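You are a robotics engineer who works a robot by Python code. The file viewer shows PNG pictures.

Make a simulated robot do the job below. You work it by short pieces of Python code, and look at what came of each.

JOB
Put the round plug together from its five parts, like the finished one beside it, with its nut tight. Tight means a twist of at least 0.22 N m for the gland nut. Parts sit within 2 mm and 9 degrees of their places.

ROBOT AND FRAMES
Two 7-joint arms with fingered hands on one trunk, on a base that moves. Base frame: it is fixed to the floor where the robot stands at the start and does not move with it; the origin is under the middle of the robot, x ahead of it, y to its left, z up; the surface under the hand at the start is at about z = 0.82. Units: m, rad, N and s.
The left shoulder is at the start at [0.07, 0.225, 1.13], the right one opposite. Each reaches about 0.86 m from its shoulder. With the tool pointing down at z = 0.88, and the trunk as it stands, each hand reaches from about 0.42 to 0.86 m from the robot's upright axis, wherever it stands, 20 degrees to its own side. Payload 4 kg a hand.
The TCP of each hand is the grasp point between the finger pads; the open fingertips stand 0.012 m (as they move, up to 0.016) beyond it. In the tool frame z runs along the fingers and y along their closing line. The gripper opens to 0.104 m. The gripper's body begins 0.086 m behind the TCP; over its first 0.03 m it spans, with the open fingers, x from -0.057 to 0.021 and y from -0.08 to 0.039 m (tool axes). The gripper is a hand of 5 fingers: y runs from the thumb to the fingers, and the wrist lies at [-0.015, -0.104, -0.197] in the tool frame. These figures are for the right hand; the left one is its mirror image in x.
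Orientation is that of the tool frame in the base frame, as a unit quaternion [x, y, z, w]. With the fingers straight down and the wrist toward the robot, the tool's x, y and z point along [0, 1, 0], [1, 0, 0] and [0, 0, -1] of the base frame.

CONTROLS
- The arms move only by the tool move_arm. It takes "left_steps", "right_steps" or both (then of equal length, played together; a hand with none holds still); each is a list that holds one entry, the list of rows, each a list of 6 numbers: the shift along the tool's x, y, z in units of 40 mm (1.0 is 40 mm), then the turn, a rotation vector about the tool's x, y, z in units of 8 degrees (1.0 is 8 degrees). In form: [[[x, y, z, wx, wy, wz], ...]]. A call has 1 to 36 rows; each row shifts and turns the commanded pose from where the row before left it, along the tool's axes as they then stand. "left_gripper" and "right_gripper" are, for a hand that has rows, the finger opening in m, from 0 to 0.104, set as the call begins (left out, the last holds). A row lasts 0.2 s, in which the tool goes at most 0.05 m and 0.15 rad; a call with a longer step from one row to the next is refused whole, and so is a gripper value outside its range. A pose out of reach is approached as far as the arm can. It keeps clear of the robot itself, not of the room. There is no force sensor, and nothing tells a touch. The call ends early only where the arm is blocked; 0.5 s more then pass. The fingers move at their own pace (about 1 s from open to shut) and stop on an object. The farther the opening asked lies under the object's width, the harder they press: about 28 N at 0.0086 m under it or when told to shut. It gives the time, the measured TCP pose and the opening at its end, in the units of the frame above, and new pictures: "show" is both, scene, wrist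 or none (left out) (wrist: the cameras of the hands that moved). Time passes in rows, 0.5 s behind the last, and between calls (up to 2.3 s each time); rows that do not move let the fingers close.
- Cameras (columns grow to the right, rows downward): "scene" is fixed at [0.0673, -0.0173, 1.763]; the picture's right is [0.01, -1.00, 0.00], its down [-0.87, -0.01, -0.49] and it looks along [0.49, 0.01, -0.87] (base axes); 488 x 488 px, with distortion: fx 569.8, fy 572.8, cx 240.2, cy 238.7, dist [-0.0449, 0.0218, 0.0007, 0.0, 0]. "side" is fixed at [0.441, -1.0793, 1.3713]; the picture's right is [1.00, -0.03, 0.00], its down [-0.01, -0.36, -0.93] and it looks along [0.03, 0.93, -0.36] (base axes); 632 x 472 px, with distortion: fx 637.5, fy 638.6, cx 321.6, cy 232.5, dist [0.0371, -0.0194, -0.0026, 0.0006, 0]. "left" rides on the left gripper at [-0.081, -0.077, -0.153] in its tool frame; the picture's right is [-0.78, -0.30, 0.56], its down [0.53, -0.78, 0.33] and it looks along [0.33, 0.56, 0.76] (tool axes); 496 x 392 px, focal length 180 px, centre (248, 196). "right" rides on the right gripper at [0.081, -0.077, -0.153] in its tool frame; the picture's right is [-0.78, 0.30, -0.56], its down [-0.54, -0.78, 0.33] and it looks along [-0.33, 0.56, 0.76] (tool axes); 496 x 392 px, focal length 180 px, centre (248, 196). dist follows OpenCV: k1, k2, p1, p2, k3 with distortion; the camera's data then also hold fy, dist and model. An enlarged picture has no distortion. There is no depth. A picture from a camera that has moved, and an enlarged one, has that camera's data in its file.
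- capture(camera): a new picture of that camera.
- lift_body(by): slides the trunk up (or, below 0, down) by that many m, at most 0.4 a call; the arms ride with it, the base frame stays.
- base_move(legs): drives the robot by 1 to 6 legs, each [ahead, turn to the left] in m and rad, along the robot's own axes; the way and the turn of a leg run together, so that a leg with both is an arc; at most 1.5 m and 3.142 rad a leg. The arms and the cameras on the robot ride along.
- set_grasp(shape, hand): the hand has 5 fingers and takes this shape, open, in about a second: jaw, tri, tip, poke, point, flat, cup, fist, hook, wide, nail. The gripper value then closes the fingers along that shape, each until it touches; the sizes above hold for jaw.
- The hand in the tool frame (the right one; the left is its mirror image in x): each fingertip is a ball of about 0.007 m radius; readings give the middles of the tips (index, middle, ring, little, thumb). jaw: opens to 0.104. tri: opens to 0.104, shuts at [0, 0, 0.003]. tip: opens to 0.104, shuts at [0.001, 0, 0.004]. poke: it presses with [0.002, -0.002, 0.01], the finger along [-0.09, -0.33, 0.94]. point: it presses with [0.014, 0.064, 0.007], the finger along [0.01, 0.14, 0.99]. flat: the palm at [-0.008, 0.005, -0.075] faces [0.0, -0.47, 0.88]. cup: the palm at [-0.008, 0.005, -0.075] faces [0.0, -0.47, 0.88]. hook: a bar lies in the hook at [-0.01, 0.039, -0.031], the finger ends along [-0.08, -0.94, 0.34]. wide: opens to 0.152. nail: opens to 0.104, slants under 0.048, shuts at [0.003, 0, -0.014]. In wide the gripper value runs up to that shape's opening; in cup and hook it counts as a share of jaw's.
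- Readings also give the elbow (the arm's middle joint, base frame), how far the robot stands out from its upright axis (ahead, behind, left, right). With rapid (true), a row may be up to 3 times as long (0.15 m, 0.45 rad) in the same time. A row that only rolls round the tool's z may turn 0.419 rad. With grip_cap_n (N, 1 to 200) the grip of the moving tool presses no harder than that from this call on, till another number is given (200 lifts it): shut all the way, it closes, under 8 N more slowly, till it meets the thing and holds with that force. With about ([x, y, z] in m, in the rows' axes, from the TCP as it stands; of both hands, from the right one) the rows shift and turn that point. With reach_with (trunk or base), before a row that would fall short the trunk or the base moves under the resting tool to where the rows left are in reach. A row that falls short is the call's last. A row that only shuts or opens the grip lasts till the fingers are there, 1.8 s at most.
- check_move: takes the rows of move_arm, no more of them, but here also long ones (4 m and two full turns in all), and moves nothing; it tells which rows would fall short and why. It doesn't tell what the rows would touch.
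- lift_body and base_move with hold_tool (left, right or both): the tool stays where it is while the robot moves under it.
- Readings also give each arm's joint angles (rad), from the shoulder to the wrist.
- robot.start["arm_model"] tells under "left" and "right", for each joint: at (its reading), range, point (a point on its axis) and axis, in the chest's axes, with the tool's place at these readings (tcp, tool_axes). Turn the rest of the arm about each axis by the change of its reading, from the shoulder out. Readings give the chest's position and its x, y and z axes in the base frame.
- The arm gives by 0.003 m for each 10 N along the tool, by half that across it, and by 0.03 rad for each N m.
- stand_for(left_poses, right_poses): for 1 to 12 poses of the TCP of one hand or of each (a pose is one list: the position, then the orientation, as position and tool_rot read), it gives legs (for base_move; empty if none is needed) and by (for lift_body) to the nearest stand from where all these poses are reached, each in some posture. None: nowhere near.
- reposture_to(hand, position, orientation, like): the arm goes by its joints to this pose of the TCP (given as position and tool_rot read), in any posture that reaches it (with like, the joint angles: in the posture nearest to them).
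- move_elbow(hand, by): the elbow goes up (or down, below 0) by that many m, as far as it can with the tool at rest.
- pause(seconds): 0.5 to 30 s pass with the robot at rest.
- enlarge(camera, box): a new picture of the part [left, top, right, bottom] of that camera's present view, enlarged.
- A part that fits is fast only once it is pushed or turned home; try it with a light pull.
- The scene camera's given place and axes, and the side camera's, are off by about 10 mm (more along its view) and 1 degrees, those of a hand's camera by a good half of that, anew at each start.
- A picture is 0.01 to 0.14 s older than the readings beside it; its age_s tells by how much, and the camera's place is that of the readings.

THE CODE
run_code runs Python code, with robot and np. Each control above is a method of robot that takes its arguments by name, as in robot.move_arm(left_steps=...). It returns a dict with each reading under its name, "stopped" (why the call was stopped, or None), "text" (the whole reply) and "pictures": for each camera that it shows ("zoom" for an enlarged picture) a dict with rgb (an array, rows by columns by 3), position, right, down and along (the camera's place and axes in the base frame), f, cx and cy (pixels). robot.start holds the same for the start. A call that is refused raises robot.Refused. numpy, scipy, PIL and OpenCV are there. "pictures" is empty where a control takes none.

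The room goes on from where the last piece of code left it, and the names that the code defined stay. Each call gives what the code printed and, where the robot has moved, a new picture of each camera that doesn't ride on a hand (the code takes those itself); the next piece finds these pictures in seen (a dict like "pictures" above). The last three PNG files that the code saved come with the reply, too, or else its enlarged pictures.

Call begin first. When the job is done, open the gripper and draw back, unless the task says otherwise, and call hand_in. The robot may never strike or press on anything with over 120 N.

Request:
begin()

```text
The code runs in /workdir/runs/start0.
t: 0.0
left_position: [0.4775, 0.1776, 1.0784]
left_tool_rot: [0.707, 0.708, -0.001, -0.001]
left_gripper_width: 0.1036
left_shape: jaw
left_fingertips: [[-0.0062, 0.0579, 0.0027], [0.0106, 0.0591, 0.0044], [0.0281, 0.06, -0.0005], [0.0423, 0.0568, -0.0189], [0.0, -0.0591, 0.0017]]
left_joint angles: [1.367, 0.742, -0.787, 2.161, 1.119, -1.979, 1.08]
left_elbow: [0.3219, 0.4379, 1.0919]
right_position: [0.4984, -0.2494, 1.1586]
right_tool_rot: [0.707, 0.707, 0.0, -0.001]
right_gripper_width: 0.1036
right_shape: jaw
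right_fingertips: [[0.0059, 0.0579, 0.003], [-0.0112, 0.0596, 0.0039], [-0.0282, 0.0589, 0.0003], [-0.044, 0.0568, -0.0195], [-0.0004, -0.0588, 0.0021]]
right_joint angles: [1.552, 0.855, -0.749, 1.93, -1.887, 1.967, -2.307]
right_elbow: [0.295, -0.4631, 1.1418]
trunk travel left (down, up): [-0.625, 0.315]
robot x, y, heading: [-0.002, 0.0003, 0.006]
stands out: [0.575, 0.27, 0.515, 0.546]
chest position: [-0.0005, -0.0004, 1.1305]
chest axes: [[1.0, 0.0, -0.0002], [0.0, 1.0, 0.0], [0.0002, 0.0, 1.0]]
at 0 s; pictures: scene, side
```

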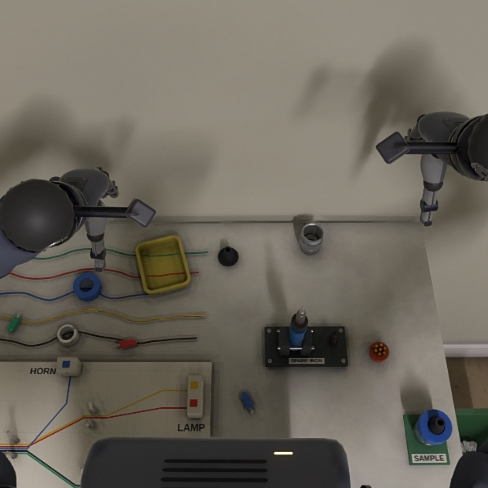

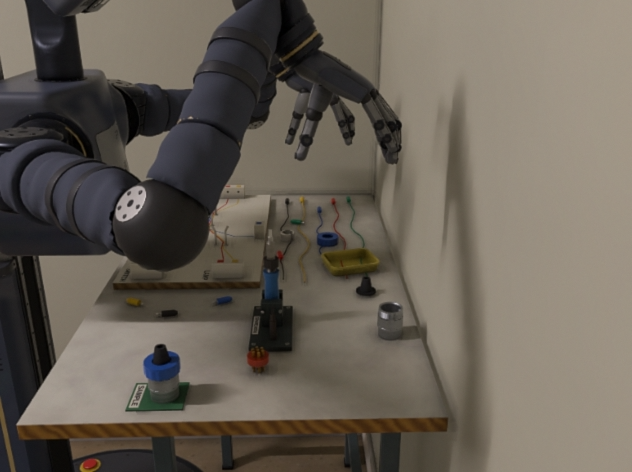

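```python
from PIL import Image
import json
def save(p,name):
    Image.fromarray(p['rgb']).save(name)
print(robot.start.keys())
print(robot.start['arm_model'])
r=robot.enlarge(camera='scene',box=[200,200,470,470]);save(r['pictures']['zoom'],'a.png'); print(r['text'], r['pictures']['zoom']['rgb'].shape)
r=robot.enlarge(camera='scene',box=[0,200,270,470]);save(r['pictures']['zoom'],'b.png')
r=robot.enlarge(camera='side',box=[110,190,430,430]);save(r['pictures']['zoom'],'c.png')
```

```text
dict_keys(['stopped', 'text', 't', 'left_position', 'left_tool_rot', 'left_gripper_width', 'left_shape', 'left_fingertips', 'left_joint angles', 'left_elbow', 'right_position', 'right_tool_rot', 'right_gripper_width', 'right_shape', 'right_fingertips', 'right_joint angles', 'right_elbow', 'trunk travel left (down, up)', 'robot x, y, heading', 'stands out', 'chest position', 'chest axes', 'pictures', 'arm_model'])
{'left': {'at': [1.36624, 0.74124, -0.78662, 2.16002, 1.11963, -1.97868, 1.08036], 'range': [[-1.15192, 2.96706], [-0.40143, 2.56563], [-2.56563, 2.56563], [0.03491, 2.51327], [-2.86234, 2.86234], [-2.00713, 2.00713], [-3.00197, 3.00197]], 'point': [[0.0698, 0.155, 0.0001], [0.0698, 0.225, 0.0001], [0.1413, 0.2919, -0.0147], [0.3204, 0.4374, -0.0374], [0.3498, 0.3625, 0.024], [0.3723, 0.1919, 0.1457], [0.4054, 0.1919, 0.1018]], 'axis': [[0.0, -1.0, 0.0], [0.2029, 0.0, 0.9792], [-0.7223, -0.6751, 0.1497], [0.3233, -0.521, -0.7899], [-0.1068, 0.8093, -0.5775], [-0.7052, -0.4711, -0.5298], [-0.6011, 0.0009, 0.7992]], 'slides': [False, False, False, False, False, False, False], 'tcp': [0.4766, 0.1767, -0.0516], 'tool_axes': [[0.0004, 1.0, -0.0008], [1.0, -0.0004, -0.0009], [-0.0009, -0.0008, -1.0]]}, 'right': {'at': [1.5523, 0.85469, -0.74787, 1.93033, -1.88722, 1.96786, -2.30733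], 'range': [[-1.15192, 2.96706], [-0.40143, 2.56563], [-2.56563, 2.56563], [0.03491, 2.51327], [-2.86234, 2.86234], [-2.00713, 2.00713], [-3.00197, 3.00197]], 'point': [[0.0698, -0.155, 0.0001], [0.0698, -0.225, 0.0001], [0.1348, -0.2997, -0.0011], [0.2969, -0.465, 0.0106], [0.3389, -0.4082, 0.083], [0.3941, -0.2641, 0.2267], [0.4272, -0.2641, 0.1828]], 'axis': [[0.0, -1.0, 0.0], [-0.0184, 0.0, -0.9998], [0.6563, -0.7544, -0.0121], [-0.5404, -0.4812, 0.6902], [0.2619, 0.6833, 0.6815], [-0.5917, 0.6716, -0.446], [0.6019, 0.0, -0.7985]], 'slides': [False, False, False, False, False, False, False], 'tcp': [0.4985, -0.2492, 0.0295], 'tool_axes': [[-0.0002, 1.0, -0.0002], [1.0, 0.0002, 0.0001], [0.0001, -0.0002, -1.0]]}}
1.79 times; it has an f, cx and cy of its own (488, 488, 3)
at 0 s; pictures: a.png, b.png, c.png
```

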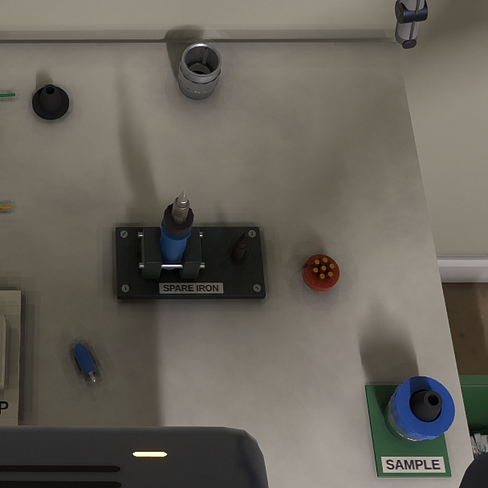

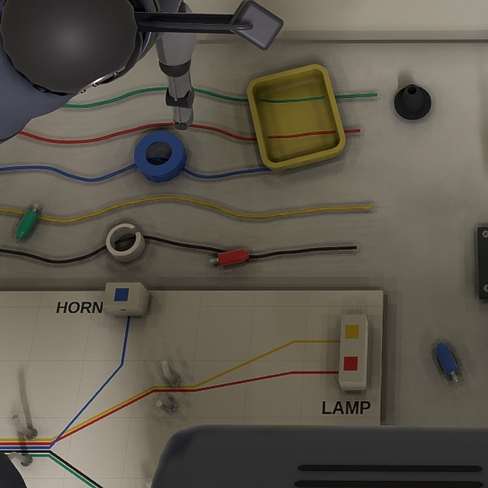

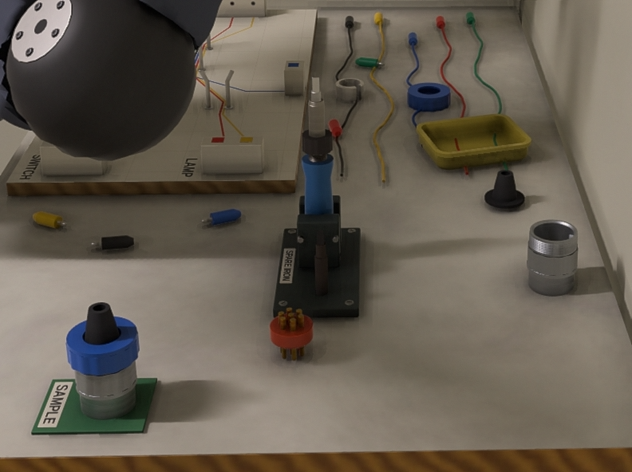

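```python
def zoom(cam,cx,cy,h):
    r=robot.enlarge(camera=cam,box=[int(cx-h),int(cy-h),int(cx+h),int(cy+h)])
    return r['pictures']['zoom']
def tile(ps,name,cols=3):
    ims=[p['rgb'] if isinstance(p,dict) else p for p in ps]
    h=max(i.shape[0] for i in ims); w=max(i.shape[1] for i in ims)
    rows=(len(ims)+cols-1)//cols
    out=np.zeros((rows*h,cols*w,3),np.uint8)
    for k,i in enumerate(ims):
        out[(k//cols)*h:(k//cols)*h+i.shape[0],(k%cols)*w:(k%cols)*w+i.shape[1]]=i
    Image.fromarray(out).save(name)
Zs={}
for n,(x,y) in dict(shell=(311,238),insert=(379,351),ring=(68,335),boot=(228,256),nut=(87,287),sample=(433,428)).items():
    Zs[n]=zoom('scene',x,y,30)
tile(list(Zs.values()),'a.png')
Zd={}
for n,(x,y) in dict(shell=(390,321),insert=(258,361),ring=(287,236),boot=(366,286),nut=(327,239),sample=(162,376)).items():
    Zd[n]=zoom('side',x,y,36)
tile(list(Zd.values()),'b.png')
print({k:v for k,v in Zs['shell'].items() if k!='rgb'},Zs['shell']['rgb'].shape)
print({k:v for k,v in Zd['shell'].items() if k!='rgb'},Zd['shell']['rgb'].shape)
```

```text
{'position': array([ 0.0673, -0.0173,  1.763 ]), 'right': array([ 0.0122, -0.9999,  0.    ]), 'down': array([-0.8701, -0.0106, -0.4927]), 'along': array([ 0.4927,  0.006 , -0.8702]), 'f': 4623.5, 'cx': -331.3, 'cy': 249.7, 'age_s': 0.089} (488, 488, 3)
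{'position': array([ 0.441 , -1.0793,  1.3713]), 'right': array([ 0.9996, -0.0296,  0.    ]), 'down': array([-0.0108, -0.363 , -0.9317]), 'along': array([ 0.0276,  0.9313, -0.3631]), 'f': 4188.3, 'cx': -133.0, 'cy': -344.5, 'age_s': 0.082} (472, 632, 3)
at 0 s; pictures: a.png, b.png
```

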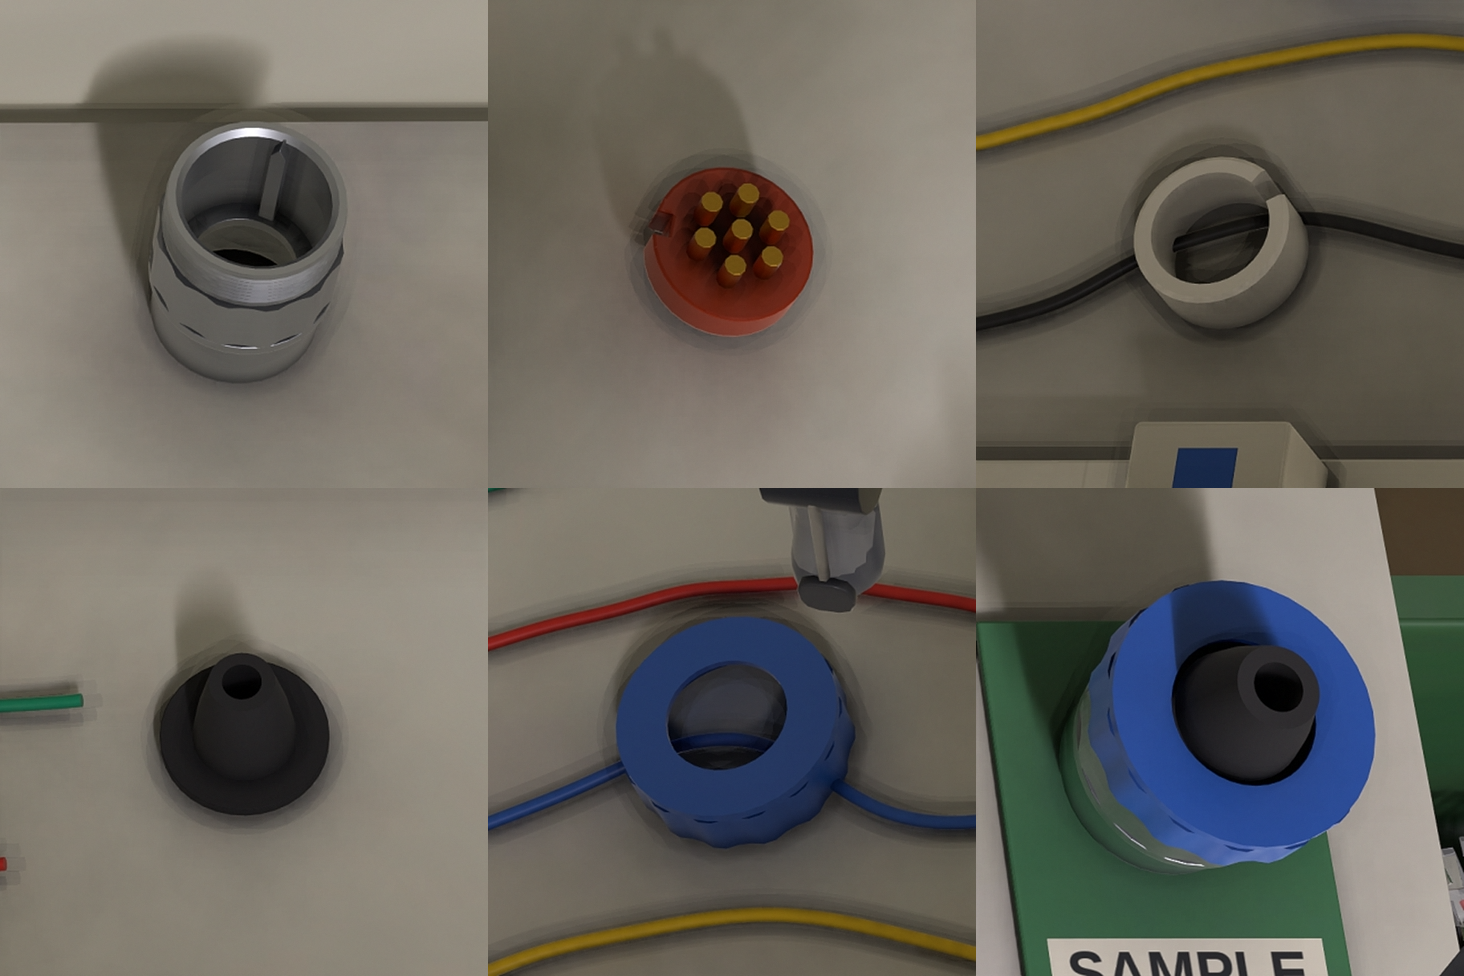

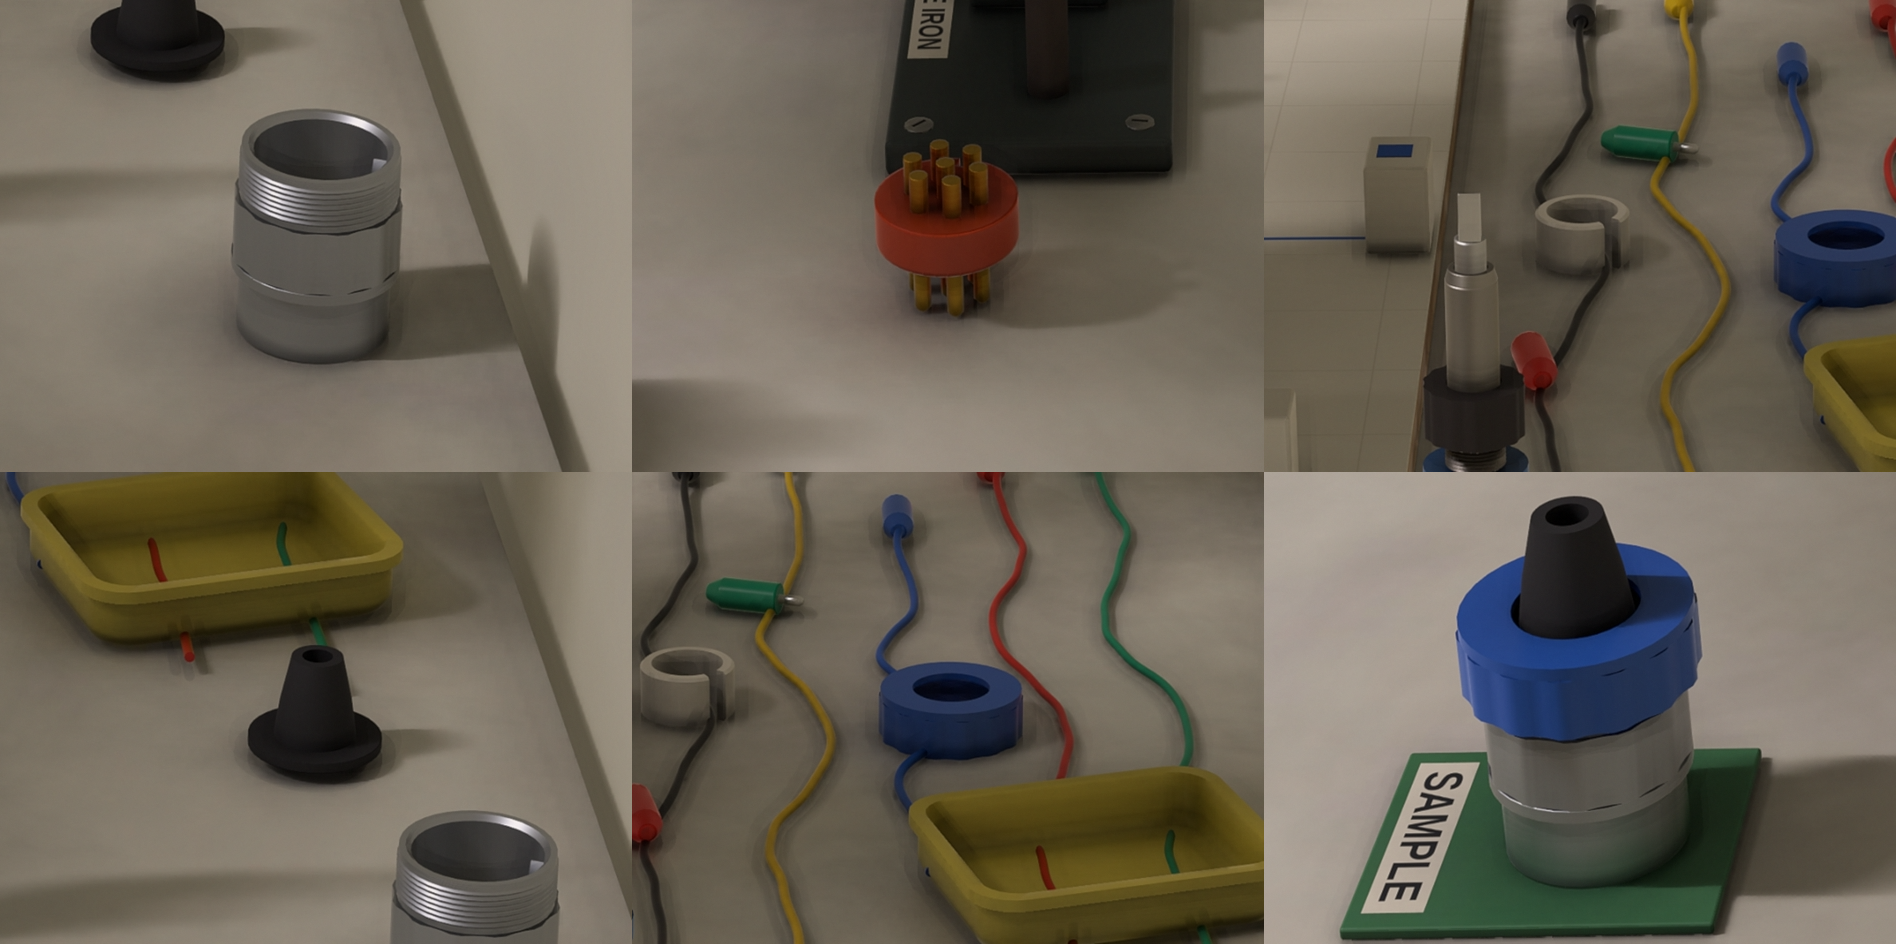

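```python
from scipy.spatial.transform import Rotation as Rot
np.set_printoptions(precision=4,suppress=True,linewidth=160)
def ray(p,u,v):
    d=np.array(p['along'])+np.array(p['right'])*(u-p['cx'])/p['f']+np.array(p['down'])*(v-p['cy'])/p['f']
    return np.array(p['position']),d/np.linalg.norm(d)
def onz(p,u,v,z):
    o,d=ray(p,u,v); return o+d*(z-o[2])/d[2]
def proj(p,X):
    d=np.asarray(X)-np.array(p['position'])
    zz=d@np.array(p['along'])
    return np.stack([p['cx']+p['f']*(d@np.array(p['right']))/zz,p['cy']+p['f']*(d@np.array(p['down']))/zz],-1)
def tri(rays):
    A=np.zeros((3,3));b=np.zeros(3)
    for o,d in rays:
        M=np.eye(3)-np.outer(d,d);A+=M;b+=M@o
    X=np.linalg.solve(A,b)
    return X,[np.linalg.norm(np.cross(X-o,d)) for o,d in rays]
pts=dict(shell=((255,203),(320,152)),insert=((742-488,230),(946-632,162)),ring=((1210-976,229),(1582-1264,211)),boot=((241,678-488),(317,655-472)),nut=((727-488,715-488),(951-632,687-472)),sample=((1278-976,686-488),(1566-1264,514-472)))
for n,(a,b) in pts.items():
    print(n,tri([ray(Zs[n],*a),ray(Zd[n],*b)]))
rl=robot.capture(camera='left');rr=robot.capture(camera='right')
print(rl['text'],{k:v for k,v in rl['pictures']['left'].items() if k!='rgb'})
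tile([rl['pictures']['left'],rr['pictures']['right']],'a.png',2)
```

```text
shell (array([ 0.5846, -0.1419,  0.8705]), [np.float64(0.0014037334800836672), np.float64(0.0014037334800835917)])
insert (array([ 0.3714, -0.2452,  0.8587]), [np.float64(0.0020936491251558674), np.float64(0.0020936491251557915)])
ring (array([0.402 , 0.2833, 0.8413]), [np.float64(0.0008760462202532688), np.float64(0.000876046220253196)])
boot (array([0.5587, 0.0114, 0.8536]), [np.float64(0.0010484482754895843), np.float64(0.0010484482754894767)])
nut (array([0.4934, 0.2631, 0.8393]), [np.float64(0.0008159780042561525), np.float64(0.0008159780042562312)])
sample (array([ 0.244 , -0.3106,  0.9068]), [np.float64(0.0028210056771570216), np.float64(0.0028210056771570285)])
taken {'position': array([0.4016, 0.0951, 1.231 ]), 'right': array([-0.2979, -0.7762, -0.5557]), 'down': array([-0.7765,  0.5357, -0.3319]), 'along': array([ 0.5553,  0.3326, -0.7623]), 'f': 180.1, 'cx': 248.0, 'cy': 196.0, 'age_s': 0.1}
at 0 s; pictures: a.png
```

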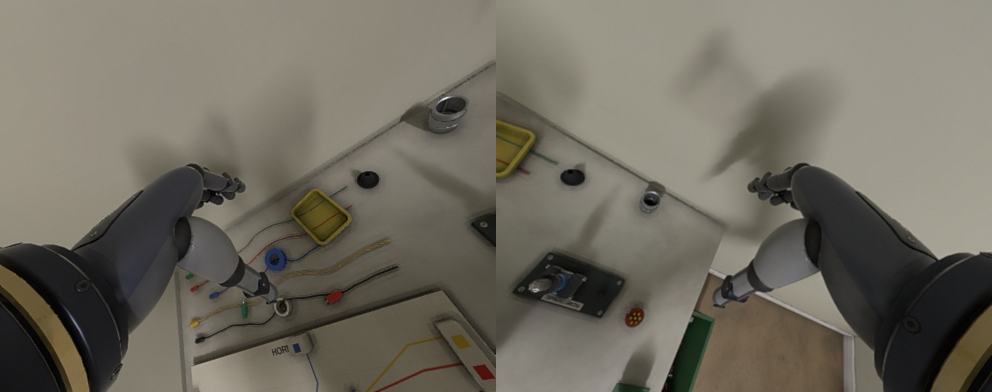

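```python
import time, cv2
S=dict(robot.start)
def upd(r):
    for k,v in r.items():
        if k not in('pictures','text'): S[k]=v
    if r.get('stopped'): print('STOPPED:',r['stopped'])
    return r
def pose(h): return np.array(S[h+'_position'],float),Rot.from_quat(S[h+'_tool_rot'])
R0=Rot.from_matrix(np.array([[0,1,0],[1,0,0],[0,0,-1]]).T)
def Rz(d): return Rot.from_euler('z',d,degrees=True)
def Ry(d): return Rot.from_euler('y',d,degrees=True)
def Rx(d): return Rot.from_euler('x',d,degrees=True)
def mkrows(p0,r0,p1,r1,v=0.03,w=0.12,n=None):
    dp=np.array(p1)-p0; rv=(r0.inv()*r1).as_rotvec()
    if n is None: n=max(1,int(np.ceil(max(np.linalg.norm(dp)/v,np.linalg.norm(rv)/w))))
    rows=[];r=r0
    for i in range(n):
        rows.append(list(map(float,np.r_[r.inv().apply(dp/n)/0.04,rv/n/np.radians(8)])))
        r=r*Rot.from_rotvec(rv/n)
    return rows
def show(h):
    p,r=pose(h)
    print(h,p,'rot vs R0',(r*R0.inv()).as_euler('xyz',degrees=True),'w',S[h+'_gripper_width'],'q',S[h+'_joint angles'],'t',S['t'])
for sh in ['tri','tip','nail']:
    r=upd(robot.set_grasp(shape=sh,hand='right'))
    print(sh,S['right_fingertips'])
    ims=[]
    for g in [0.05,0.033,0.02]:
        r=upd(robot.move_arm(right_steps=[[[0]*6]],right_gripper=g))
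        print(g,S['right_gripper_width'],S['right_fingertips'])
        if g==0.033:
            Zs[sh]=robot.enlarge(camera='side',box=[260,30,440,190])['pictures']['zoom']
print(r['text'])
tile([Zs[s] for s in ['tri','tip','nail']],'a.png')
```

```text
tri [[0.0073, 0.0581, 0.003], [-0.009, 0.0591, 0.0039], [-0.0254, -0.0065, -0.0492], [-0.0361, -0.0096, -0.0545], [-0.0004, -0.0588, 0.0021]]
0.05 0.0493 [[0.0077, 0.0325, 0.0038], [-0.0093, 0.0321, 0.004], [-0.025, -0.0074, -0.0546], [-0.0368, -0.0076, -0.0612], [0.0003, -0.0316, 0.0024]]
0.033 0.0302 [[0.01, 0.0231, 0.0046], [-0.0081, 0.0219, 0.0045], [-0.025, -0.0074, -0.0546], [-0.0362, -0.0084, -0.062], [0.0, -0.0235, 0.0031]]
0.02 0.0194 [[0.009, 0.0168, 0.0044], [-0.0091, 0.0171, 0.0041], [-0.025, -0.0074, -0.0546], [-0.0362, -0.0084, -0.062], [0.0, -0.0169, 0.0028]]
tip [[0.0009, 0.0594, 0.002], [-0.0088, -0.0033, -0.0453], [-0.025, -0.0074, -0.0546], [-0.0362, -0.0084, -0.062], [0.0002, -0.0587, 0.0026]]
0.05 0.0479 [[0.0002, 0.0307, 0.0039], [-0.0095, -0.0043, -0.0476], [-0.025, -0.0074, -0.0546], [-0.0371, -0.0088, -0.0624], [0.0004, -0.0326, 0.0033]]
0.033 0.0339 [[-0.0002, 0.0227, 0.0038], [-0.0095, -0.0043, -0.0476], [-0.025, -0.0074, -0.0546], [-0.0361, -0.0074, -0.0616], [-0.0002, -0.0235, 0.0026]]
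0.02 0.0184 [[0.0004, 0.0147, 0.0041], [-0.0095, -0.0043, -0.0476], [-0.025, -0.0074, -0.0546], [-0.0361, -0.0074, -0.0616], [-0.0002, -0.0176, 0.0027]]
nail [[-0.0007, 0.058, 0.0013], [-0.0095, -0.0043, -0.0476], [-0.025, -0.0074, -0.0546], [-0.0361, -0.0074, -0.0616], [-0.0002, -0.0593, 0.0018]]
0.05 0.0501 [[0.0005, 0.0328, -0.0113], [-0.0095, -0.0043, -0.0476], [-0.025, -0.0074, -0.0546], [-0.0361, -0.0074, -0.0616], [-0.0004, -0.0333, -0.0138]]
0.033 0.0332 [[0.0016, 0.0238, -0.0143], [-0.0095, -0.0043, -0.0476], [-0.025, -0.0074, -0.0546], [-0.0373, -0.008, -0.061], [0.0011, -0.0241, -0.0155]]
0.02 0.0195 [[0.0025, 0.0165, -0.0135], [-0.0095, -0.0043, -0.0476], [-0.0251, -0.0078, -0.056], [-0.0365, -0.008, -0.0621], [0.0014, -0.0182, -0.0147]]
t: 15.1
left_position: [0.4775, 0.1776, 1.0784]
left_tool_rot: [0.707, 0.708, -0.001, -0.001]
left_gripper_width: 0.1036
left_shape: jaw
left_fingertips: [[-0.0062, 0.0579, 0.0027], [0.0106, 0.0591, 0.0044], [0.0281, 0.06, -0.0005], [0.0423, 0.0568, -0.0189], [0.0, -0.0591, 0.0017]]
left_joint angles: [1.367, 0.742, -0.787, 2.161, 1.119, -1.979, 1.08]
left_elbow: [0.3219, 0.4379, 1.0919]
right_position: [0.4984, -0.2494, 1.1586]
right_tool_rot: [0.707, 0.707, 0.0, -0.001]
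right_gripper_width: 0.0195
right_shape: nail
right_fingertips: [[0.0025, 0.0165, -0.0135], [-0.0095, -0.0043, -0.0476], [-0.0251, -0.0078, -0.056], [-0.0365, -0.008, -0.0621], [0.0014, -0.0182, -0.0147]]
right_joint angles: [1.552, 0.855, -0.749, 1.93, -1.887, 1.967, -2.307]
right_elbow: [0.295, -0.4631, 1.1418]
right joints allow a turn about the tool's z of: [2.094, -0.698]
trunk travel left (down, up): [-0.625, 0.315]
robot x, y, heading: [-0.002, 0.0003, 0.006]
stands out: [0.559, 0.27, 0.515, 0.546]
chest position: [-0.0005, -0.0004, 1.1305]
chest axes: [[1.0, 0.0, -0.0002], [0.0, 1.0, 0.0], [0.0002, 0.0, 1.0]]
at 15 s; pictures: scene, side, a.png
```

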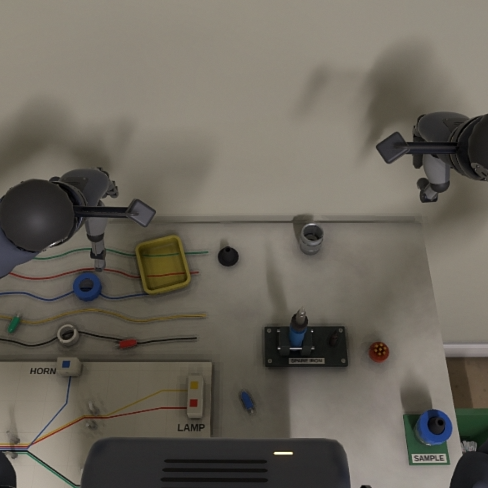

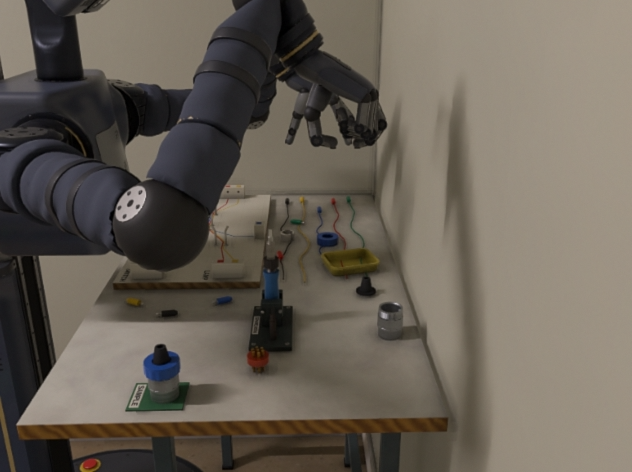

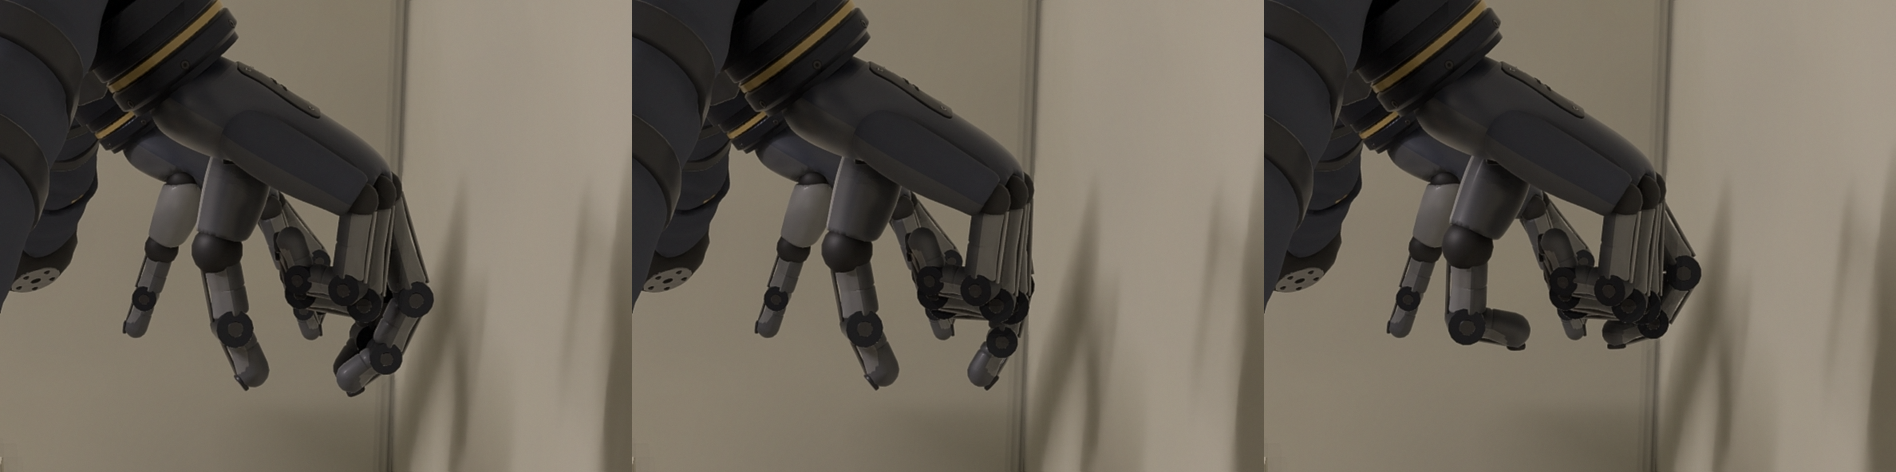

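```python
sc=seen['scene'];sd=seen['side']
print({k:v for k,v in sc.items() if k!='rgb'})
print('wall', onz(Zs['shell'],100,122,0.82),onz(Zs['shell'],450,122,0.82))
print('wall side',onz(Zd['shell'],400,0,0.82),onz(Zd['shell'],558,470,0.82))
print('corner',tri([ray(sc,423,221),ray(sd,447,417)]))
print('iron tip',tri([ray(sc,302,306),ray(sd,270,229)]))
print('iron base',[onz(sc,*q,0.83) for q in [(265,326),(347,326),(348,365),(265,365)]])
print('tray',[onz(sc,*q,0.845) for q in [(136,243),(181,235),(192,285),(145,294)]])
print('board',[onz(sc,*q,0.84) for q in [(212,361),(0,361)]])
AM=robot.start['arm_model']
def fk(h,q,chest=None,allpts=False):
    m=AM[h];Rm=np.eye(3);t=np.zeros(3);P=[]
    for i in range(7):
        a=np.array(m['axis'][i]);a=a/np.linalg.norm(a);p=np.array(m['point'][i])
        P.append(Rm@p+t)
        Ri=Rot.from_rotvec(a*(q[i]-m['at'][i])).as_matrix()
        t=Rm@(p-Ri@p)+t;Rm=Rm@Ri
    c=np.array(S['chest position']) if chest is None else np.array(chest)
    pos=Rm@np.array(m['tcp'])+t+c; R=Rot.from_matrix(Rm@np.array(m['tool_axes']).T)
    if allpts: return pos,R,np.array(P)+c
    return pos,R
from scipy.optimize import least_squares
def ik(h,p,R,q0,chest=None,marg=0.03):
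    lo,hi=np.array(AM[h]['range']).T
    def f(q):
        pp,RR=fk(h,q,chest)
        return np.r_[(pp-p)*10,(RR*R.inv()).as_rotvec(),(q-q0)*0.003]
    s=least_squares(f,np.clip(q0,lo+marg+1e-6,hi-marg-1e-6),bounds=(lo+marg,hi-marg))
    e=f(s.x)
    return s.x,np.linalg.norm(e[:3])/10,np.linalg.norm(e[3:6])
print(fk('right',S['right_joint angles'])[0],S['right_position'])
r=upd(robot.set_grasp(shape='tri',hand='right'))
```

```text
{'position': array([ 0.0673, -0.0173,  1.763 ]), 'right': array([ 0.0122, -0.9999,  0.    ]), 'down': array([-0.8701, -0.0106, -0.4927]), 'along': array([ 0.4927,  0.006 , -0.8702]), 'f': 569.8, 'cx': 240.2, 'cy': 238.7, 'fy': 572.8, 'dist': array([-0.0449,  0.0218,  0.0007,  0.    ,  0.    ]), 'model': 'radial', 'age_s': 0.084}
wall [ 0.6374 -0.1131  0.82  ] [ 0.6384 -0.1964  0.82  ]
wall side [0.634  0.0461 0.82  ] [ 0.6339 -0.2125  0.82  ]
corner (array([ 0.638 , -0.3633,  0.8219]), [np.float64(0.004902360372845792), np.float64(0.00490236037284589)])
iron tip (array([ 0.3873, -0.103 ,  0.9986]), [np.float64(0.002004918842511384), np.float64(0.0020049188425113685)])
iron base [array([ 0.4224, -0.0559,  0.83  ]), array([ 0.4241, -0.1979,  0.83  ]), array([ 0.3551, -0.194 ,  0.83  ]), array([ 0.3534, -0.0553,  0.83  ])]
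tray [array([0.5756, 0.181 , 0.845 ]), array([0.5936, 0.0991, 0.845 ]), array([0.4919, 0.0732, 0.845 ]), array([0.4735, 0.1547, 0.845 ])]
board [array([0.3561, 0.033 , 0.84  ]), array([0.3518, 0.3849, 0.84  ])]
[ 0.4982 -0.2496  1.1596] [0.4984, -0.2494, 1.1586]
at 16 s; pictures: scene, side
```

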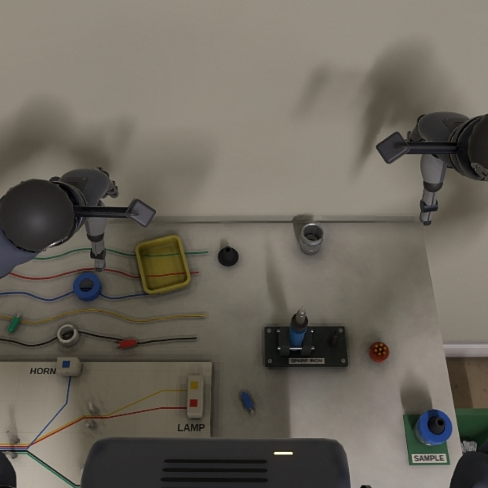

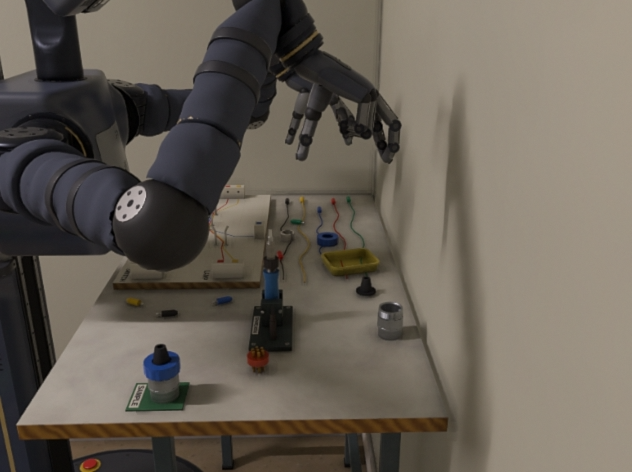

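```python
WALL=0.635; IRON=np.array([0.387,-0.103]); IRONTOP=1.0
def handpts(h,ymax=0.074):
    P=[]
    for x in np.linspace(-0.058,0.024,4):
        for y in np.linspace(-0.068,ymax,5):
            for z in np.linspace(-0.129,0.011,5): P.append([x,y,z,0.0])
    for s in np.linspace(0,1,4):
        P.append(list(np.array([-0.015,-0.104,-0.197])*s+(1-s)*np.array([-0.015,-0.05,-0.125]))+[0.055])
        P.append(list(np.array([0.081,-0.077,-0.153])*s+(1-s)*np.array([-0.015,-0.104,-0.197]))+[0.03])
    P=np.array(P)
    if h=='left':P[:,0]*=-1
    return P
def clear(h,p,R):
    P=handpts(h);W=R.apply(P[:,:3])+p;rad=P[:,3]
    wall=(WALL-W[:,0]-rad).min()
    d=np.hypot(np.linalg.norm(W[:,:2]-IRON,axis=1),np.maximum(W[:,2]-IRONTOP,0))-rad-0.012
    return wall,d.min(),(W[:,2]-rad).min()-0.82
from scipy.spatial.transform import Slerp
def pathclear(h,p1,r1,p0=None,r0=None):
    if p0 is None: p0,r0=pose(h)
    rv=(r0.inv()*r1).as_rotvec()
    return np.array([clear(h,p0+(np.array(p1)-p0)*s,r0*Rot.from_rotvec(rv*s)) for s in np.linspace(0,1,15)]).min(0)
CMD={}
def goto(h,p1,r1,v=0.025,w=0.1,g=None,cap=None,fromcmd=False,chk=True,n=None,quiet=False,force=False):
    p0,r0=CMD[h] if (fromcmd and h in CMD) else pose(h)
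    p1=np.array(p1,float)
    if chk:
        c=pathclear(h,p1,r1)
        if not force and (c[0]<0.005 or c[1]<0.01): raise Exception('clearance %s'%c)
    rows=mkrows(p0,r0,p1,r1,v,w,n)
    kw={}
    if g is not None: kw[h+'_gripper']=float(g)
    if cap is not None: kw['grip_cap_n']=cap
    for i in range(0,len(rows),36):
        r=upd(robot.move_arm(**{h+'_steps':[rows[i:i+36]]},**kw))
        if r.get('stopped'): break
    CMD[h]=(p1,r1)
    p,rr=pose(h)
    if not quiet: print(h,'at',p,'err mm',(p-p1)*1000,'deg',np.degrees((rr*r1.inv()).as_rotvec()).round(2),'w',S[h+'_gripper_width'],'chest z',S['chest position'][2])
    return r
def check(h,p1,r1):
    p0,r0=pose(h)
    rows=mkrows(p0,r0,p1,r1,0.04,0.14)
    return robot.check_move(**{h+'_steps':[rows]})['text']
for p,R in [([0.5,-0.25,1.0],R0),([0.5,-0.25,1.0],Rz(60)*R0),([0.585,-0.142,0.86],Ry(-30)*Rz(90)*R0),([0.371,-0.245,0.86],Rz(45)*R0)]:
    print(p,pathclear('right',p,R),check('right',p,R))
    for cz in [1.13,1.25,1.35]:
        q,e1,e2=ik('right',np.array(p),R,np.array(S['right_joint angles']),chest=[0,0,cz]); print('  ',cz,q,round(e1,4),round(e2,4),fk('right',q,[0,0,cz],True)[2][3])
```

```text
[0.5, -0.25, 1.0] [0.061  0.1189 0.169 ] every row is in reach
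right fingertips at the last pose, as now bent (base frame): [[0.555, -0.241, 0.997], [0.56, -0.258, 0.997], [0.493, -0.275, 1.057], [0.492, -0.286, 1.063], [0.441, -0.25, 1.0]]
   1.13 [ 1.1665  1.0432 -0.8494  2.1686 -2.0868  1.6231 -2.2145] 0.0 0.0 [ 0.2397 -0.5025  1.0718]
   1.25 [ 0.9282  1.0948 -1.0065  2.1779 -2.3532  1.3502 -2.1338] 0.0 0.0 [ 0.2093 -0.5106  1.1591]
   1.35 [ 0.7469  1.0532 -1.1064  2.0678 -2.5921  1.1539 -2.0688] 0.0 0.0 [ 0.1979 -0.5029  1.225 ]
[0.5, -0.25, 1.0] [0.0415 0.1354 0.169 ] right hand would fall short: row 6, 7, 8 (row 6: joint 7 at its end (1 is at the shoulder); short by 0.016 m and 0.105 rad; another posture of the arm reaches the last pose; with reach_with the robot looks for a place from which the rows are in reach)
right fingertips at the last pose, as now bent (base frame): [[0.52, -0.199, 0.997], [0.537, -0.203, 0.997], [0.519, -0.268, 1.057], [0.528, -0.275, 1.063], [0.471, -0.302, 1.0]]
   1.13 [ 2.3805  1.1304 -2.3117  2.1148 -1.5709  0.7925 -2.972 ] 0.0081 0.3499 [ 0.1858 -0.5172  1.2323]
   1.25 [ 2.1974  1.0514 -2.5356  2.0713 -1.7913  0.4451 -2.972 ] 0.0058 0.2523 [ 0.2201 -0.5058  1.3386]
   1.35 [ 1.901   0.9735 -2.5356  1.9139 -1.9303  0.2136 -2.972 ] 0.0037 0.1739 [ 0.2596 -0.4914  1.3978]
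[0.585, -0.142, 0.86] [-0.0095  0.0609  0.0185] right hand would fall short: row 10, 11, 12 (row 10: joint 3, 7 at its end (1 is at the shoulder); short by 0.026 m and 0.14 rad; another posture of the arm reaches the last pose; with reach_with the robot looks for a place from which the rows are in reach)
right fingertips at the last pose, as now bent (base frame): [[0.58, -0.088, 0.852], [0.595, -0.083, 0.861], [0.579, -0.149, 0.922], [0.586, -0.15, 0.932], [0.586, -0.202, 0.86]]
   1.13 [ 2.0066  0.6582 -2.5356  1.7813 -2.8323 -0.0854 -2.464 ] 0.0011 0.0588 [ 0.3197 -0.4178  1.2283]
   1.25 [ 1.6538  0.615  -2.4147  1.5785 -2.6339 -0.0702 -2.8165] 0.0 0.0001 [ 0.3473 -0.4045  1.2582]
   1.35 [ 1.3126  0.5713 -2.2259  1.3147 -2.7493 -0.1162 -2.8767] 0.0 0.0001 [ 0.3434 -0.3901  1.2653]
[0.371, -0.245, 0.86] [0.0624 0.0632 0.029 ] every row is in reach
right fingertips at the last pose, as now bent (base frame): [[0.404, -0.201, 0.856], [0.419, -0.209, 0.856], [0.385, -0.268, 0.916], [0.392, -0.276, 0.922], [0.33, -0.288, 0.859]]
   1.13 [ 1.6495  1.5245 -1.9542  2.4006 -1.9009  0.7246 -2.972 ] 0.0 0.0011 [ 0.1041 -0.5538  1.1253]
   1.25 [ 0.7133  1.3751 -1.378   2.2103 -2.2952  0.5304 -2.8687] 0.0 0.0 [ 0.1273 -0.5449  1.1895]
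   1.35 [ 0.5119  1.1983 -1.3661  1.9542 -2.5057  0.3843 -2.8212] 0.0 0.0 [ 0.1411 -0.5252  1.2315]
at 16 s; pictures: scene, side
```

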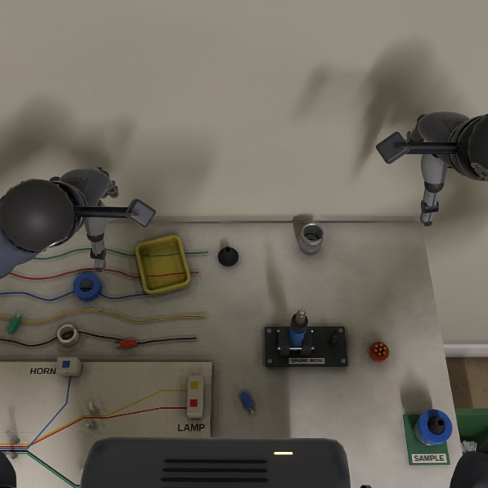

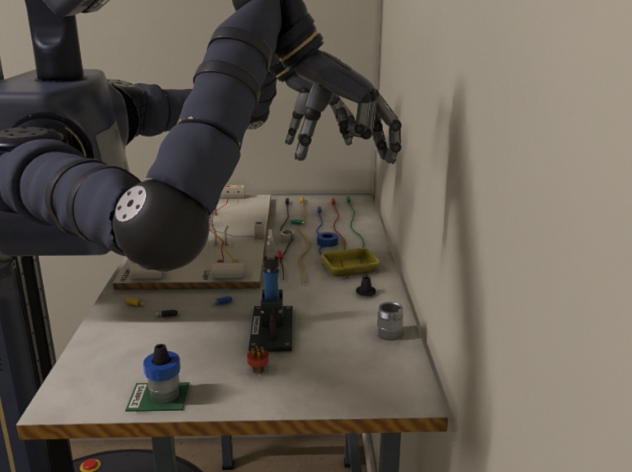

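```python
qR=np.array(S['right_joint angles']);qU=qR.copy();qU[4]+=np.pi;qU[5]*=-1;qU[6]+=np.pi
print(qU,fk('right',qU)[0])
Rhold=Rot.from_matrix(np.array([[0,0,1],[1,0,0],[0,1,0]]).T)
for nm,p,R in [('shell',[0.585,-0.142,0.86],Ry(-30)*Rz(90)*R0),('site',[0.5,-0.24,0.86],Ry(-30)*Rz(90)*R0),('ins0',[0.371,-0.245,0.86],Rz(0)*R0),('ins45',[0.371,-0.245,0.86],Rz(45)*R0),('ins90',[0.371,-0.245,0.86],Rz(90)*R0),('site90',[0.5,-0.24,0.88],Rz(90)*R0),('hold',[0.5,-0.05,1.05],Rhold),('park',[0.25,-0.55,1.25],R0)]:
    print(nm)
    for cz in [1.13,1.28]:
      for q0 in (qR,qU):
        q,e1,e2=ik('right',np.array(p),R,q0,chest=[0,0,cz]); print('  ',cz,q.round(2),round(e1,4),round(e2,4),fk('right',q,[0,0,cz],True)[2][3])
qL=np.array(S['left_joint angles'])
for nm,p in [('site',[0.48,-0.02,0.88]),('ring',[0.40,0.283,0.84]),('air',[0.48,0,1.05])]:
  for cz in [1.13,1.28]:
    out=[];q=qL.copy()
    for yaw in [30,0,-30,-60,-90,-120,-150]:
        q,e1,e2=ik('left',np.array(p),Rz(yaw)*R0,q,chest=[0,0,cz]);out.append((yaw,round(e1,3),round(e2,2),round(q[5],2)))
    print(nm,cz,[tuple(map(float,o)) for o in out])
```

```text
[ 1.552   0.855  -0.749   1.93    1.2546 -1.967   0.8346] [ 0.4982 -0.2496  1.1596]
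shell
   1.13 [ 2.01  0.66 -2.54  1.78 -2.83 -0.09 -2.46] 0.0011 0.0588 [ 0.3197 -0.4178  1.2283]
   1.13 [ 0.9   0.79 -0.93  1.76  1.32 -0.97 -1.01] 0.0 0.0 [ 0.2682 -0.4476  0.9873]
   1.28 [ 1.55  0.61 -2.36  1.51 -2.66 -0.07 -2.85] 0.0 0.0001 [ 0.3477 -0.4028  1.2597]
   1.28 [ 0.72  0.7  -1.05  1.51  1.31 -0.69 -1.26] 0.0 0.0001 [ 0.2505 -0.4253  1.0891]
site
   1.13 [ 2.02  1.2  -2.54  2.14 -2.72  0.15 -2.97] 0.0076 0.227 [ 0.1951 -0.528   1.1725]
   1.13 [ 0.69  1.21 -0.83  2.01  1.56 -0.83 -1.16] 0.0 0.0001 [ 0.1637 -0.5279  1.0368]
   1.28 [ 1.58  0.98 -2.41  1.77 -2.82 -0.1  -2.95] 0.0 0.0 [ 0.2643 -0.492   1.2668]
   1.28 [ 0.45  1.04 -0.89  1.77  1.49 -0.61 -1.43] 0.0 0.0001 [ 0.1597 -0.5012  1.1223]
ins0
   1.13 [ 0.51  1.25 -0.71  2.48 -2.3   1.4  -2.07] 0.0077 0.1448 [ 0.1401 -0.5343  1.0368]
   1.13 [ 0.11  0.71 -0.1   2.48  0.66 -1.83  0.63] 0.0077 0.145 [ 0.1171 -0.4377  0.8815]
   1.28 [-0.31  0.69 -0.2   2.27 -2.83  1.18 -2.56] 0.0016 0.0836 [ 0.0104 -0.4331  1.0302]
   1.28 [ 0.51  1.19 -1.33  2.3   0.1  -1.1   1.44] 0.0 0.0 [ 0.1416 -0.5248  1.1607]
ins45
   1.13 [ 1.65  1.52 -1.95  2.4  -1.9   0.72 -2.97] 0.0 0.0011 [ 0.1041 -0.5538  1.1253]
   1.13 [ 0.97  1.53 -1.27  2.4   1.24 -0.75  0.15] 0.0 0.0 [ 0.1012 -0.5538  1.1161]
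   1.28 [ 0.65  1.33 -1.38  2.14 -2.37  0.48 -2.84] 0.0 0.0 [ 0.1329 -0.5403  1.2036]
   1.28 [ 0.65  1.33 -1.38  2.14  0.77 -0.48  0.3 ] 0.0 0.0 [ 0.1329 -0.5403  1.2036]
ins90
   1.13 [ 2.18  1.16 -2.54  2.46 -2.11  0.75 -2.97] 0.0183 0.5205 [ 0.196  -0.523   1.1977]
   1.13 [ 0.73  1.33 -0.88  2.12  1.86 -1.14 -0.96] 0.0 0.0 [ 0.1421 -0.5416  1.0684]
   1.28 [ 1.63  1.15 -2.54  2.11 -2.6   0.17 -2.97] 0.0099 0.3195 [ 0.2166 -0.5211  1.2731]
   1.28 [ 0.42  1.15 -0.91  1.9   1.66 -0.97 -1.17] 0.0 0.0 [ 0.1424 -0.5194  1.1483]
site90
   1.13 [ 2.17  1.   -2.54  2.15 -2.11  0.43 -2.97] 0.0156 0.5917 [ 0.2339 -0.4969  1.2219]
   1.13 [ 0.79  0.84 -0.59  1.65  1.64 -1.58 -0.99] 0.0 0.0 [ 0.2444 -0.4629  0.981 ]
   1.28 [ 1.65  0.88 -2.54  1.54 -2.83 -0.53 -2.47] 0.008 0.336 [ 0.2901 -0.4715  1.2808]
   1.28 [ 0.62  0.78 -0.71  1.46  1.56 -1.33 -1.25] 0.0 0.0 [ 0.2225 -0.4485  1.0903]
hold
   1.13 [ 0.27  0.29 -0.1   2.15 -1.95  0.93 -2.08] 0.0 0.0 [ 0.1731 -0.3178  0.8301]
   1.13 [ 0.27  0.29 -0.1   2.15  1.19 -0.93  1.06] 0.0 0.0 [ 0.1731 -0.3178  0.8301]
   1.28 [ 0.7   0.94 -1.28  1.89 -2.08 -0.25 -1.67] 0.0 0.0001 [ 0.2096 -0.48    1.1229]
   1.28 [ 0.7   0.94 -1.28  1.89  1.07  0.25  1.47] 0.0 0.0001 [ 0.2096 -0.48    1.1229]
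park
   1.13 [ 1.34  1.83 -0.25  1.68 -1.36  1.98 -2.97] 0.0061 0.1613 [-0.0037 -0.5452  1.1673]
   1.13 [ 1.25  1.84 -0.19  1.62  1.83 -1.98 -0.  ] 0.0 0.0 [-0.0035 -0.5441  1.1755]
   1.28 [ 2.4   2.01 -1.39  2.02 -1.57  1.96 -2.97] 0.0077 0.2025 [-0.0153 -0.5324  1.1932]
   1.28 [ 2.    2.09 -1.18  1.97  1.75 -1.72 -0.08] 0.0 0.0 [-0.0677 -0.5207  1.2257]
site 1.13 [(30.0, 0.0, 0.0, -1.98), (0.0, 0.0, 0.0, -1.63), (-30.0, 0.0, 0.0, -1.23), (-60.0, 0.0, 0.0, -0.95), (-90.0, 0.0, 0.0, -1.05), (-120.0, 0.0, 0.0, -1.35), (-150.0, 0.0, 0.0, -1.67)]
site 1.28 [(30.0, 0.0, 0.0, -1.85), (0.0, 0.0, 0.0, -1.5), (-30.0, 0.0, 0.0, -1.08), (-60.0, 0.0, 0.0, -0.69), (-90.0, 0.0, 0.0, -0.82), (-120.0, 0.0, 0.0, -1.18), (-150.0, 0.0, 0.0, -1.51)]
ring 1.13 [(30.0, 0.0, 0.0, -1.68), (0.0, 0.0, 0.0, -1.13), (-30.0, 0.0, 0.0, -0.73), (-60.0, 0.0, 0.0, -0.79), (-90.0, 0.0, 0.0, -1.15), (-120.0, 0.0, 0.0, -1.53), (-150.0, 0.0, 0.0, -1.83)]
ring 1.28 [(30.0, 0.0, 0.0, -1.41), (0.0, 0.0, 0.0, -0.93), (-30.0, 0.0, 0.0, -0.47), (-60.0, 0.0, 0.0, -0.49), (-90.0, 0.0, 0.0, -0.89), (-120.0, 0.0, 0.0, -1.26), (-150.0, 0.0, 0.0, -1.54)]
air 1.13 [(30.0, 0.0, 0.0, -1.98), (0.0, 0.0, 0.0, -1.7), (-30.0, 0.0, 0.0, -1.41), (-60.0, 0.0, 0.0, -1.27), (-90.0, 0.0, 0.0, -1.38), (-120.0, 0.0, 0.0, -1.65), (-150.0, 0.0, 0.0, -1.96)]
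air 1.28 [(30.0, 0.0, 0.0, -1.98), (0.0, 0.0, 0.0, -1.63), (-30.0, 0.0, 0.0, -1.24), (-60.0, 0.0, 0.0, -0.98), (-90.0, 0.0, 0.0, -1.09), (-120.0, 0.0, 0.0, -1.39), (-150.0, 0.0, 0.0, -1.71)]
at 16 s; pictures: none, as the robot has not moved
```

```python
r=upd(robot.lift_body(by=0.12)); show('left');show('right');print(S['chest position'])
print(check('right',[0.36,-0.42,1.13],R0))
r=goto('right',[0.36,-0.42,1.13],R0,g=0.05); show('right')
q=np.array(S['right_joint angles']);qU=q.copy();qU[4]+=np.pi;qU[5]*=-1;qU[6]+=np.pi
for s in np.linspace(0,1,9):
    p,R=fk('right',q+(qU-q)*s);print(p,np.round(clear('right',p,R),3))
```

```text
left [0.4766 0.1756 1.1969] rot vs R0 [0.0001 0.162  0.081 ] w 0.1036 q [1.372, 0.742, -0.791, 2.159, 1.124, -1.977, 1.082] t 18.5
right [ 0.4981 -0.2499  1.2775] rot vs R0 [0.081  0.081  0.0001] w 0.103 q [1.555, 0.857, -0.75, 1.929, -1.885, 1.967, -2.307] t 18.5
[-0.0006, 0.0004, 1.2489]
every row is in reach
right fingertips at the last pose, as now bent (base frame): [[0.415, -0.41, 1.128], [0.42, -0.427, 1.128], [0.354, -0.444, 1.188], [0.353, -0.455, 1.194], [0.301, -0.419, 1.13]]
right at [ 0.3613 -0.4184  1.132 ] err mm [1.3 1.6 2. ] deg [0.08 0.08 0.  ] w 0.0485 chest z 1.2511
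right [ 0.3613 -0.4184  1.132 ] rot vs R0 [0.081  0.081  0.0001] w 0.0485 q [1.227, 1.983, -1.016, 2.327, -1.576, 1.054, -2.69] t 21.2
[ 0.3618 -0.42    1.1324] [0.199 0.305 0.301]
[ 0.3817 -0.3223  1.1819] [0.175 0.257 0.311]
[ 0.406  -0.2794  1.2691] [0.152 0.259 0.366]
[ 0.4367 -0.303   1.3483] [0.129 0.307 0.388]
[ 0.466  -0.3717  1.3784] [0.111 0.316 0.416]
[ 0.4801 -0.4439  1.3459] [0.104 0.34  0.404]
[ 0.4675 -0.4821  1.2695] [0.1   0.355 0.376]
[ 0.4256 -0.4709  1.1868] [0.126 0.336 0.33 ]
[ 0.3618 -0.4201  1.1324] [0.199 0.305 0.301]
at 21 s; pictures: scene, side
```

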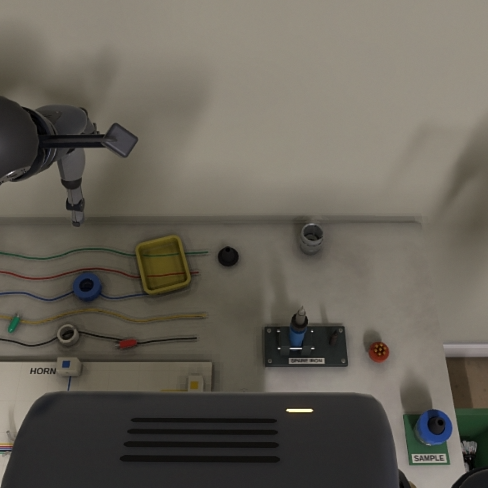

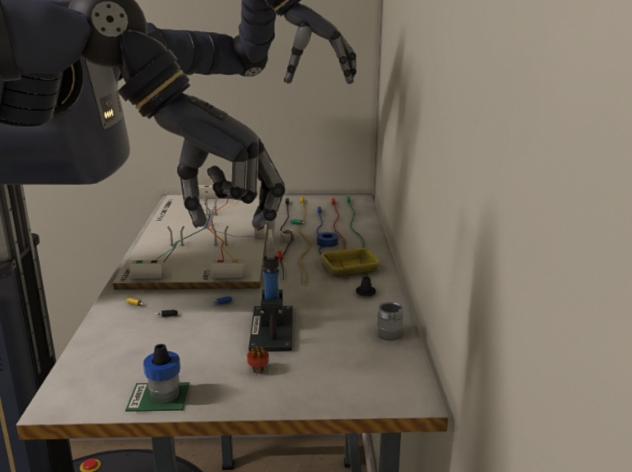

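```python
try:
    r=upd(robot.reposture_to(hand='right',position=[0.36,-0.42,1.13],orientation=list(map(float,R0.as_quat())),like=list(map(float,qU))))
    print(r['text'])
except robot.Refused as e: print(e)
```

```text
t: 27.1
left_position: [0.4773, 0.1758, 1.1985]
left_tool_rot: [0.707, 0.708, -0.001, -0.001]
left_gripper_width: 0.1036
left_shape: jaw
left_fingertips: [[-0.0062, 0.0579, 0.0027], [0.0106, 0.0591, 0.0044], [0.0281, 0.06, -0.0005], [0.0423, 0.0568, -0.0189], [0.0, -0.0591, 0.0017]]
left_joint angles: [1.37, 0.742, -0.791, 2.159, 1.122, -1.976, 1.082]
left_elbow: [0.3231, 0.4367, 1.2118]
right_position: [0.3601, -0.4198, 1.1289]
right_tool_rot: [0.707, 0.707, 0.0, -0.001]
right_gripper_width: 0.0485
right_shape: tri
right_fingertips: [[0.0089, 0.0318, 0.0041], [-0.0089, 0.0323, 0.004], [-0.0247, -0.0072, -0.055], [-0.0365, -0.008, -0.0621], [0.0008, -0.0329, 0.0031]]
right_joint angles: [1.175, 2.002, -0.988, 2.327, 1.576, -1.023, 0.449]
right_elbow: [-0.0418, -0.5329, 1.3059]
trunk travel left (down, up): [-0.745, 0.195]
robot x, y, heading: [-0.002, 0.0003, 0.006]
stands out: [0.553, 0.27, 0.515, 0.603]
chest position: [-0.0016, 0.0, 1.2495]
chest axes: [[1.0, 0.0, 0.0], [0.0, 1.0, 0.0], [0.0, 0.0, 1.0]]
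at 27 s; pictures: scene, side
```

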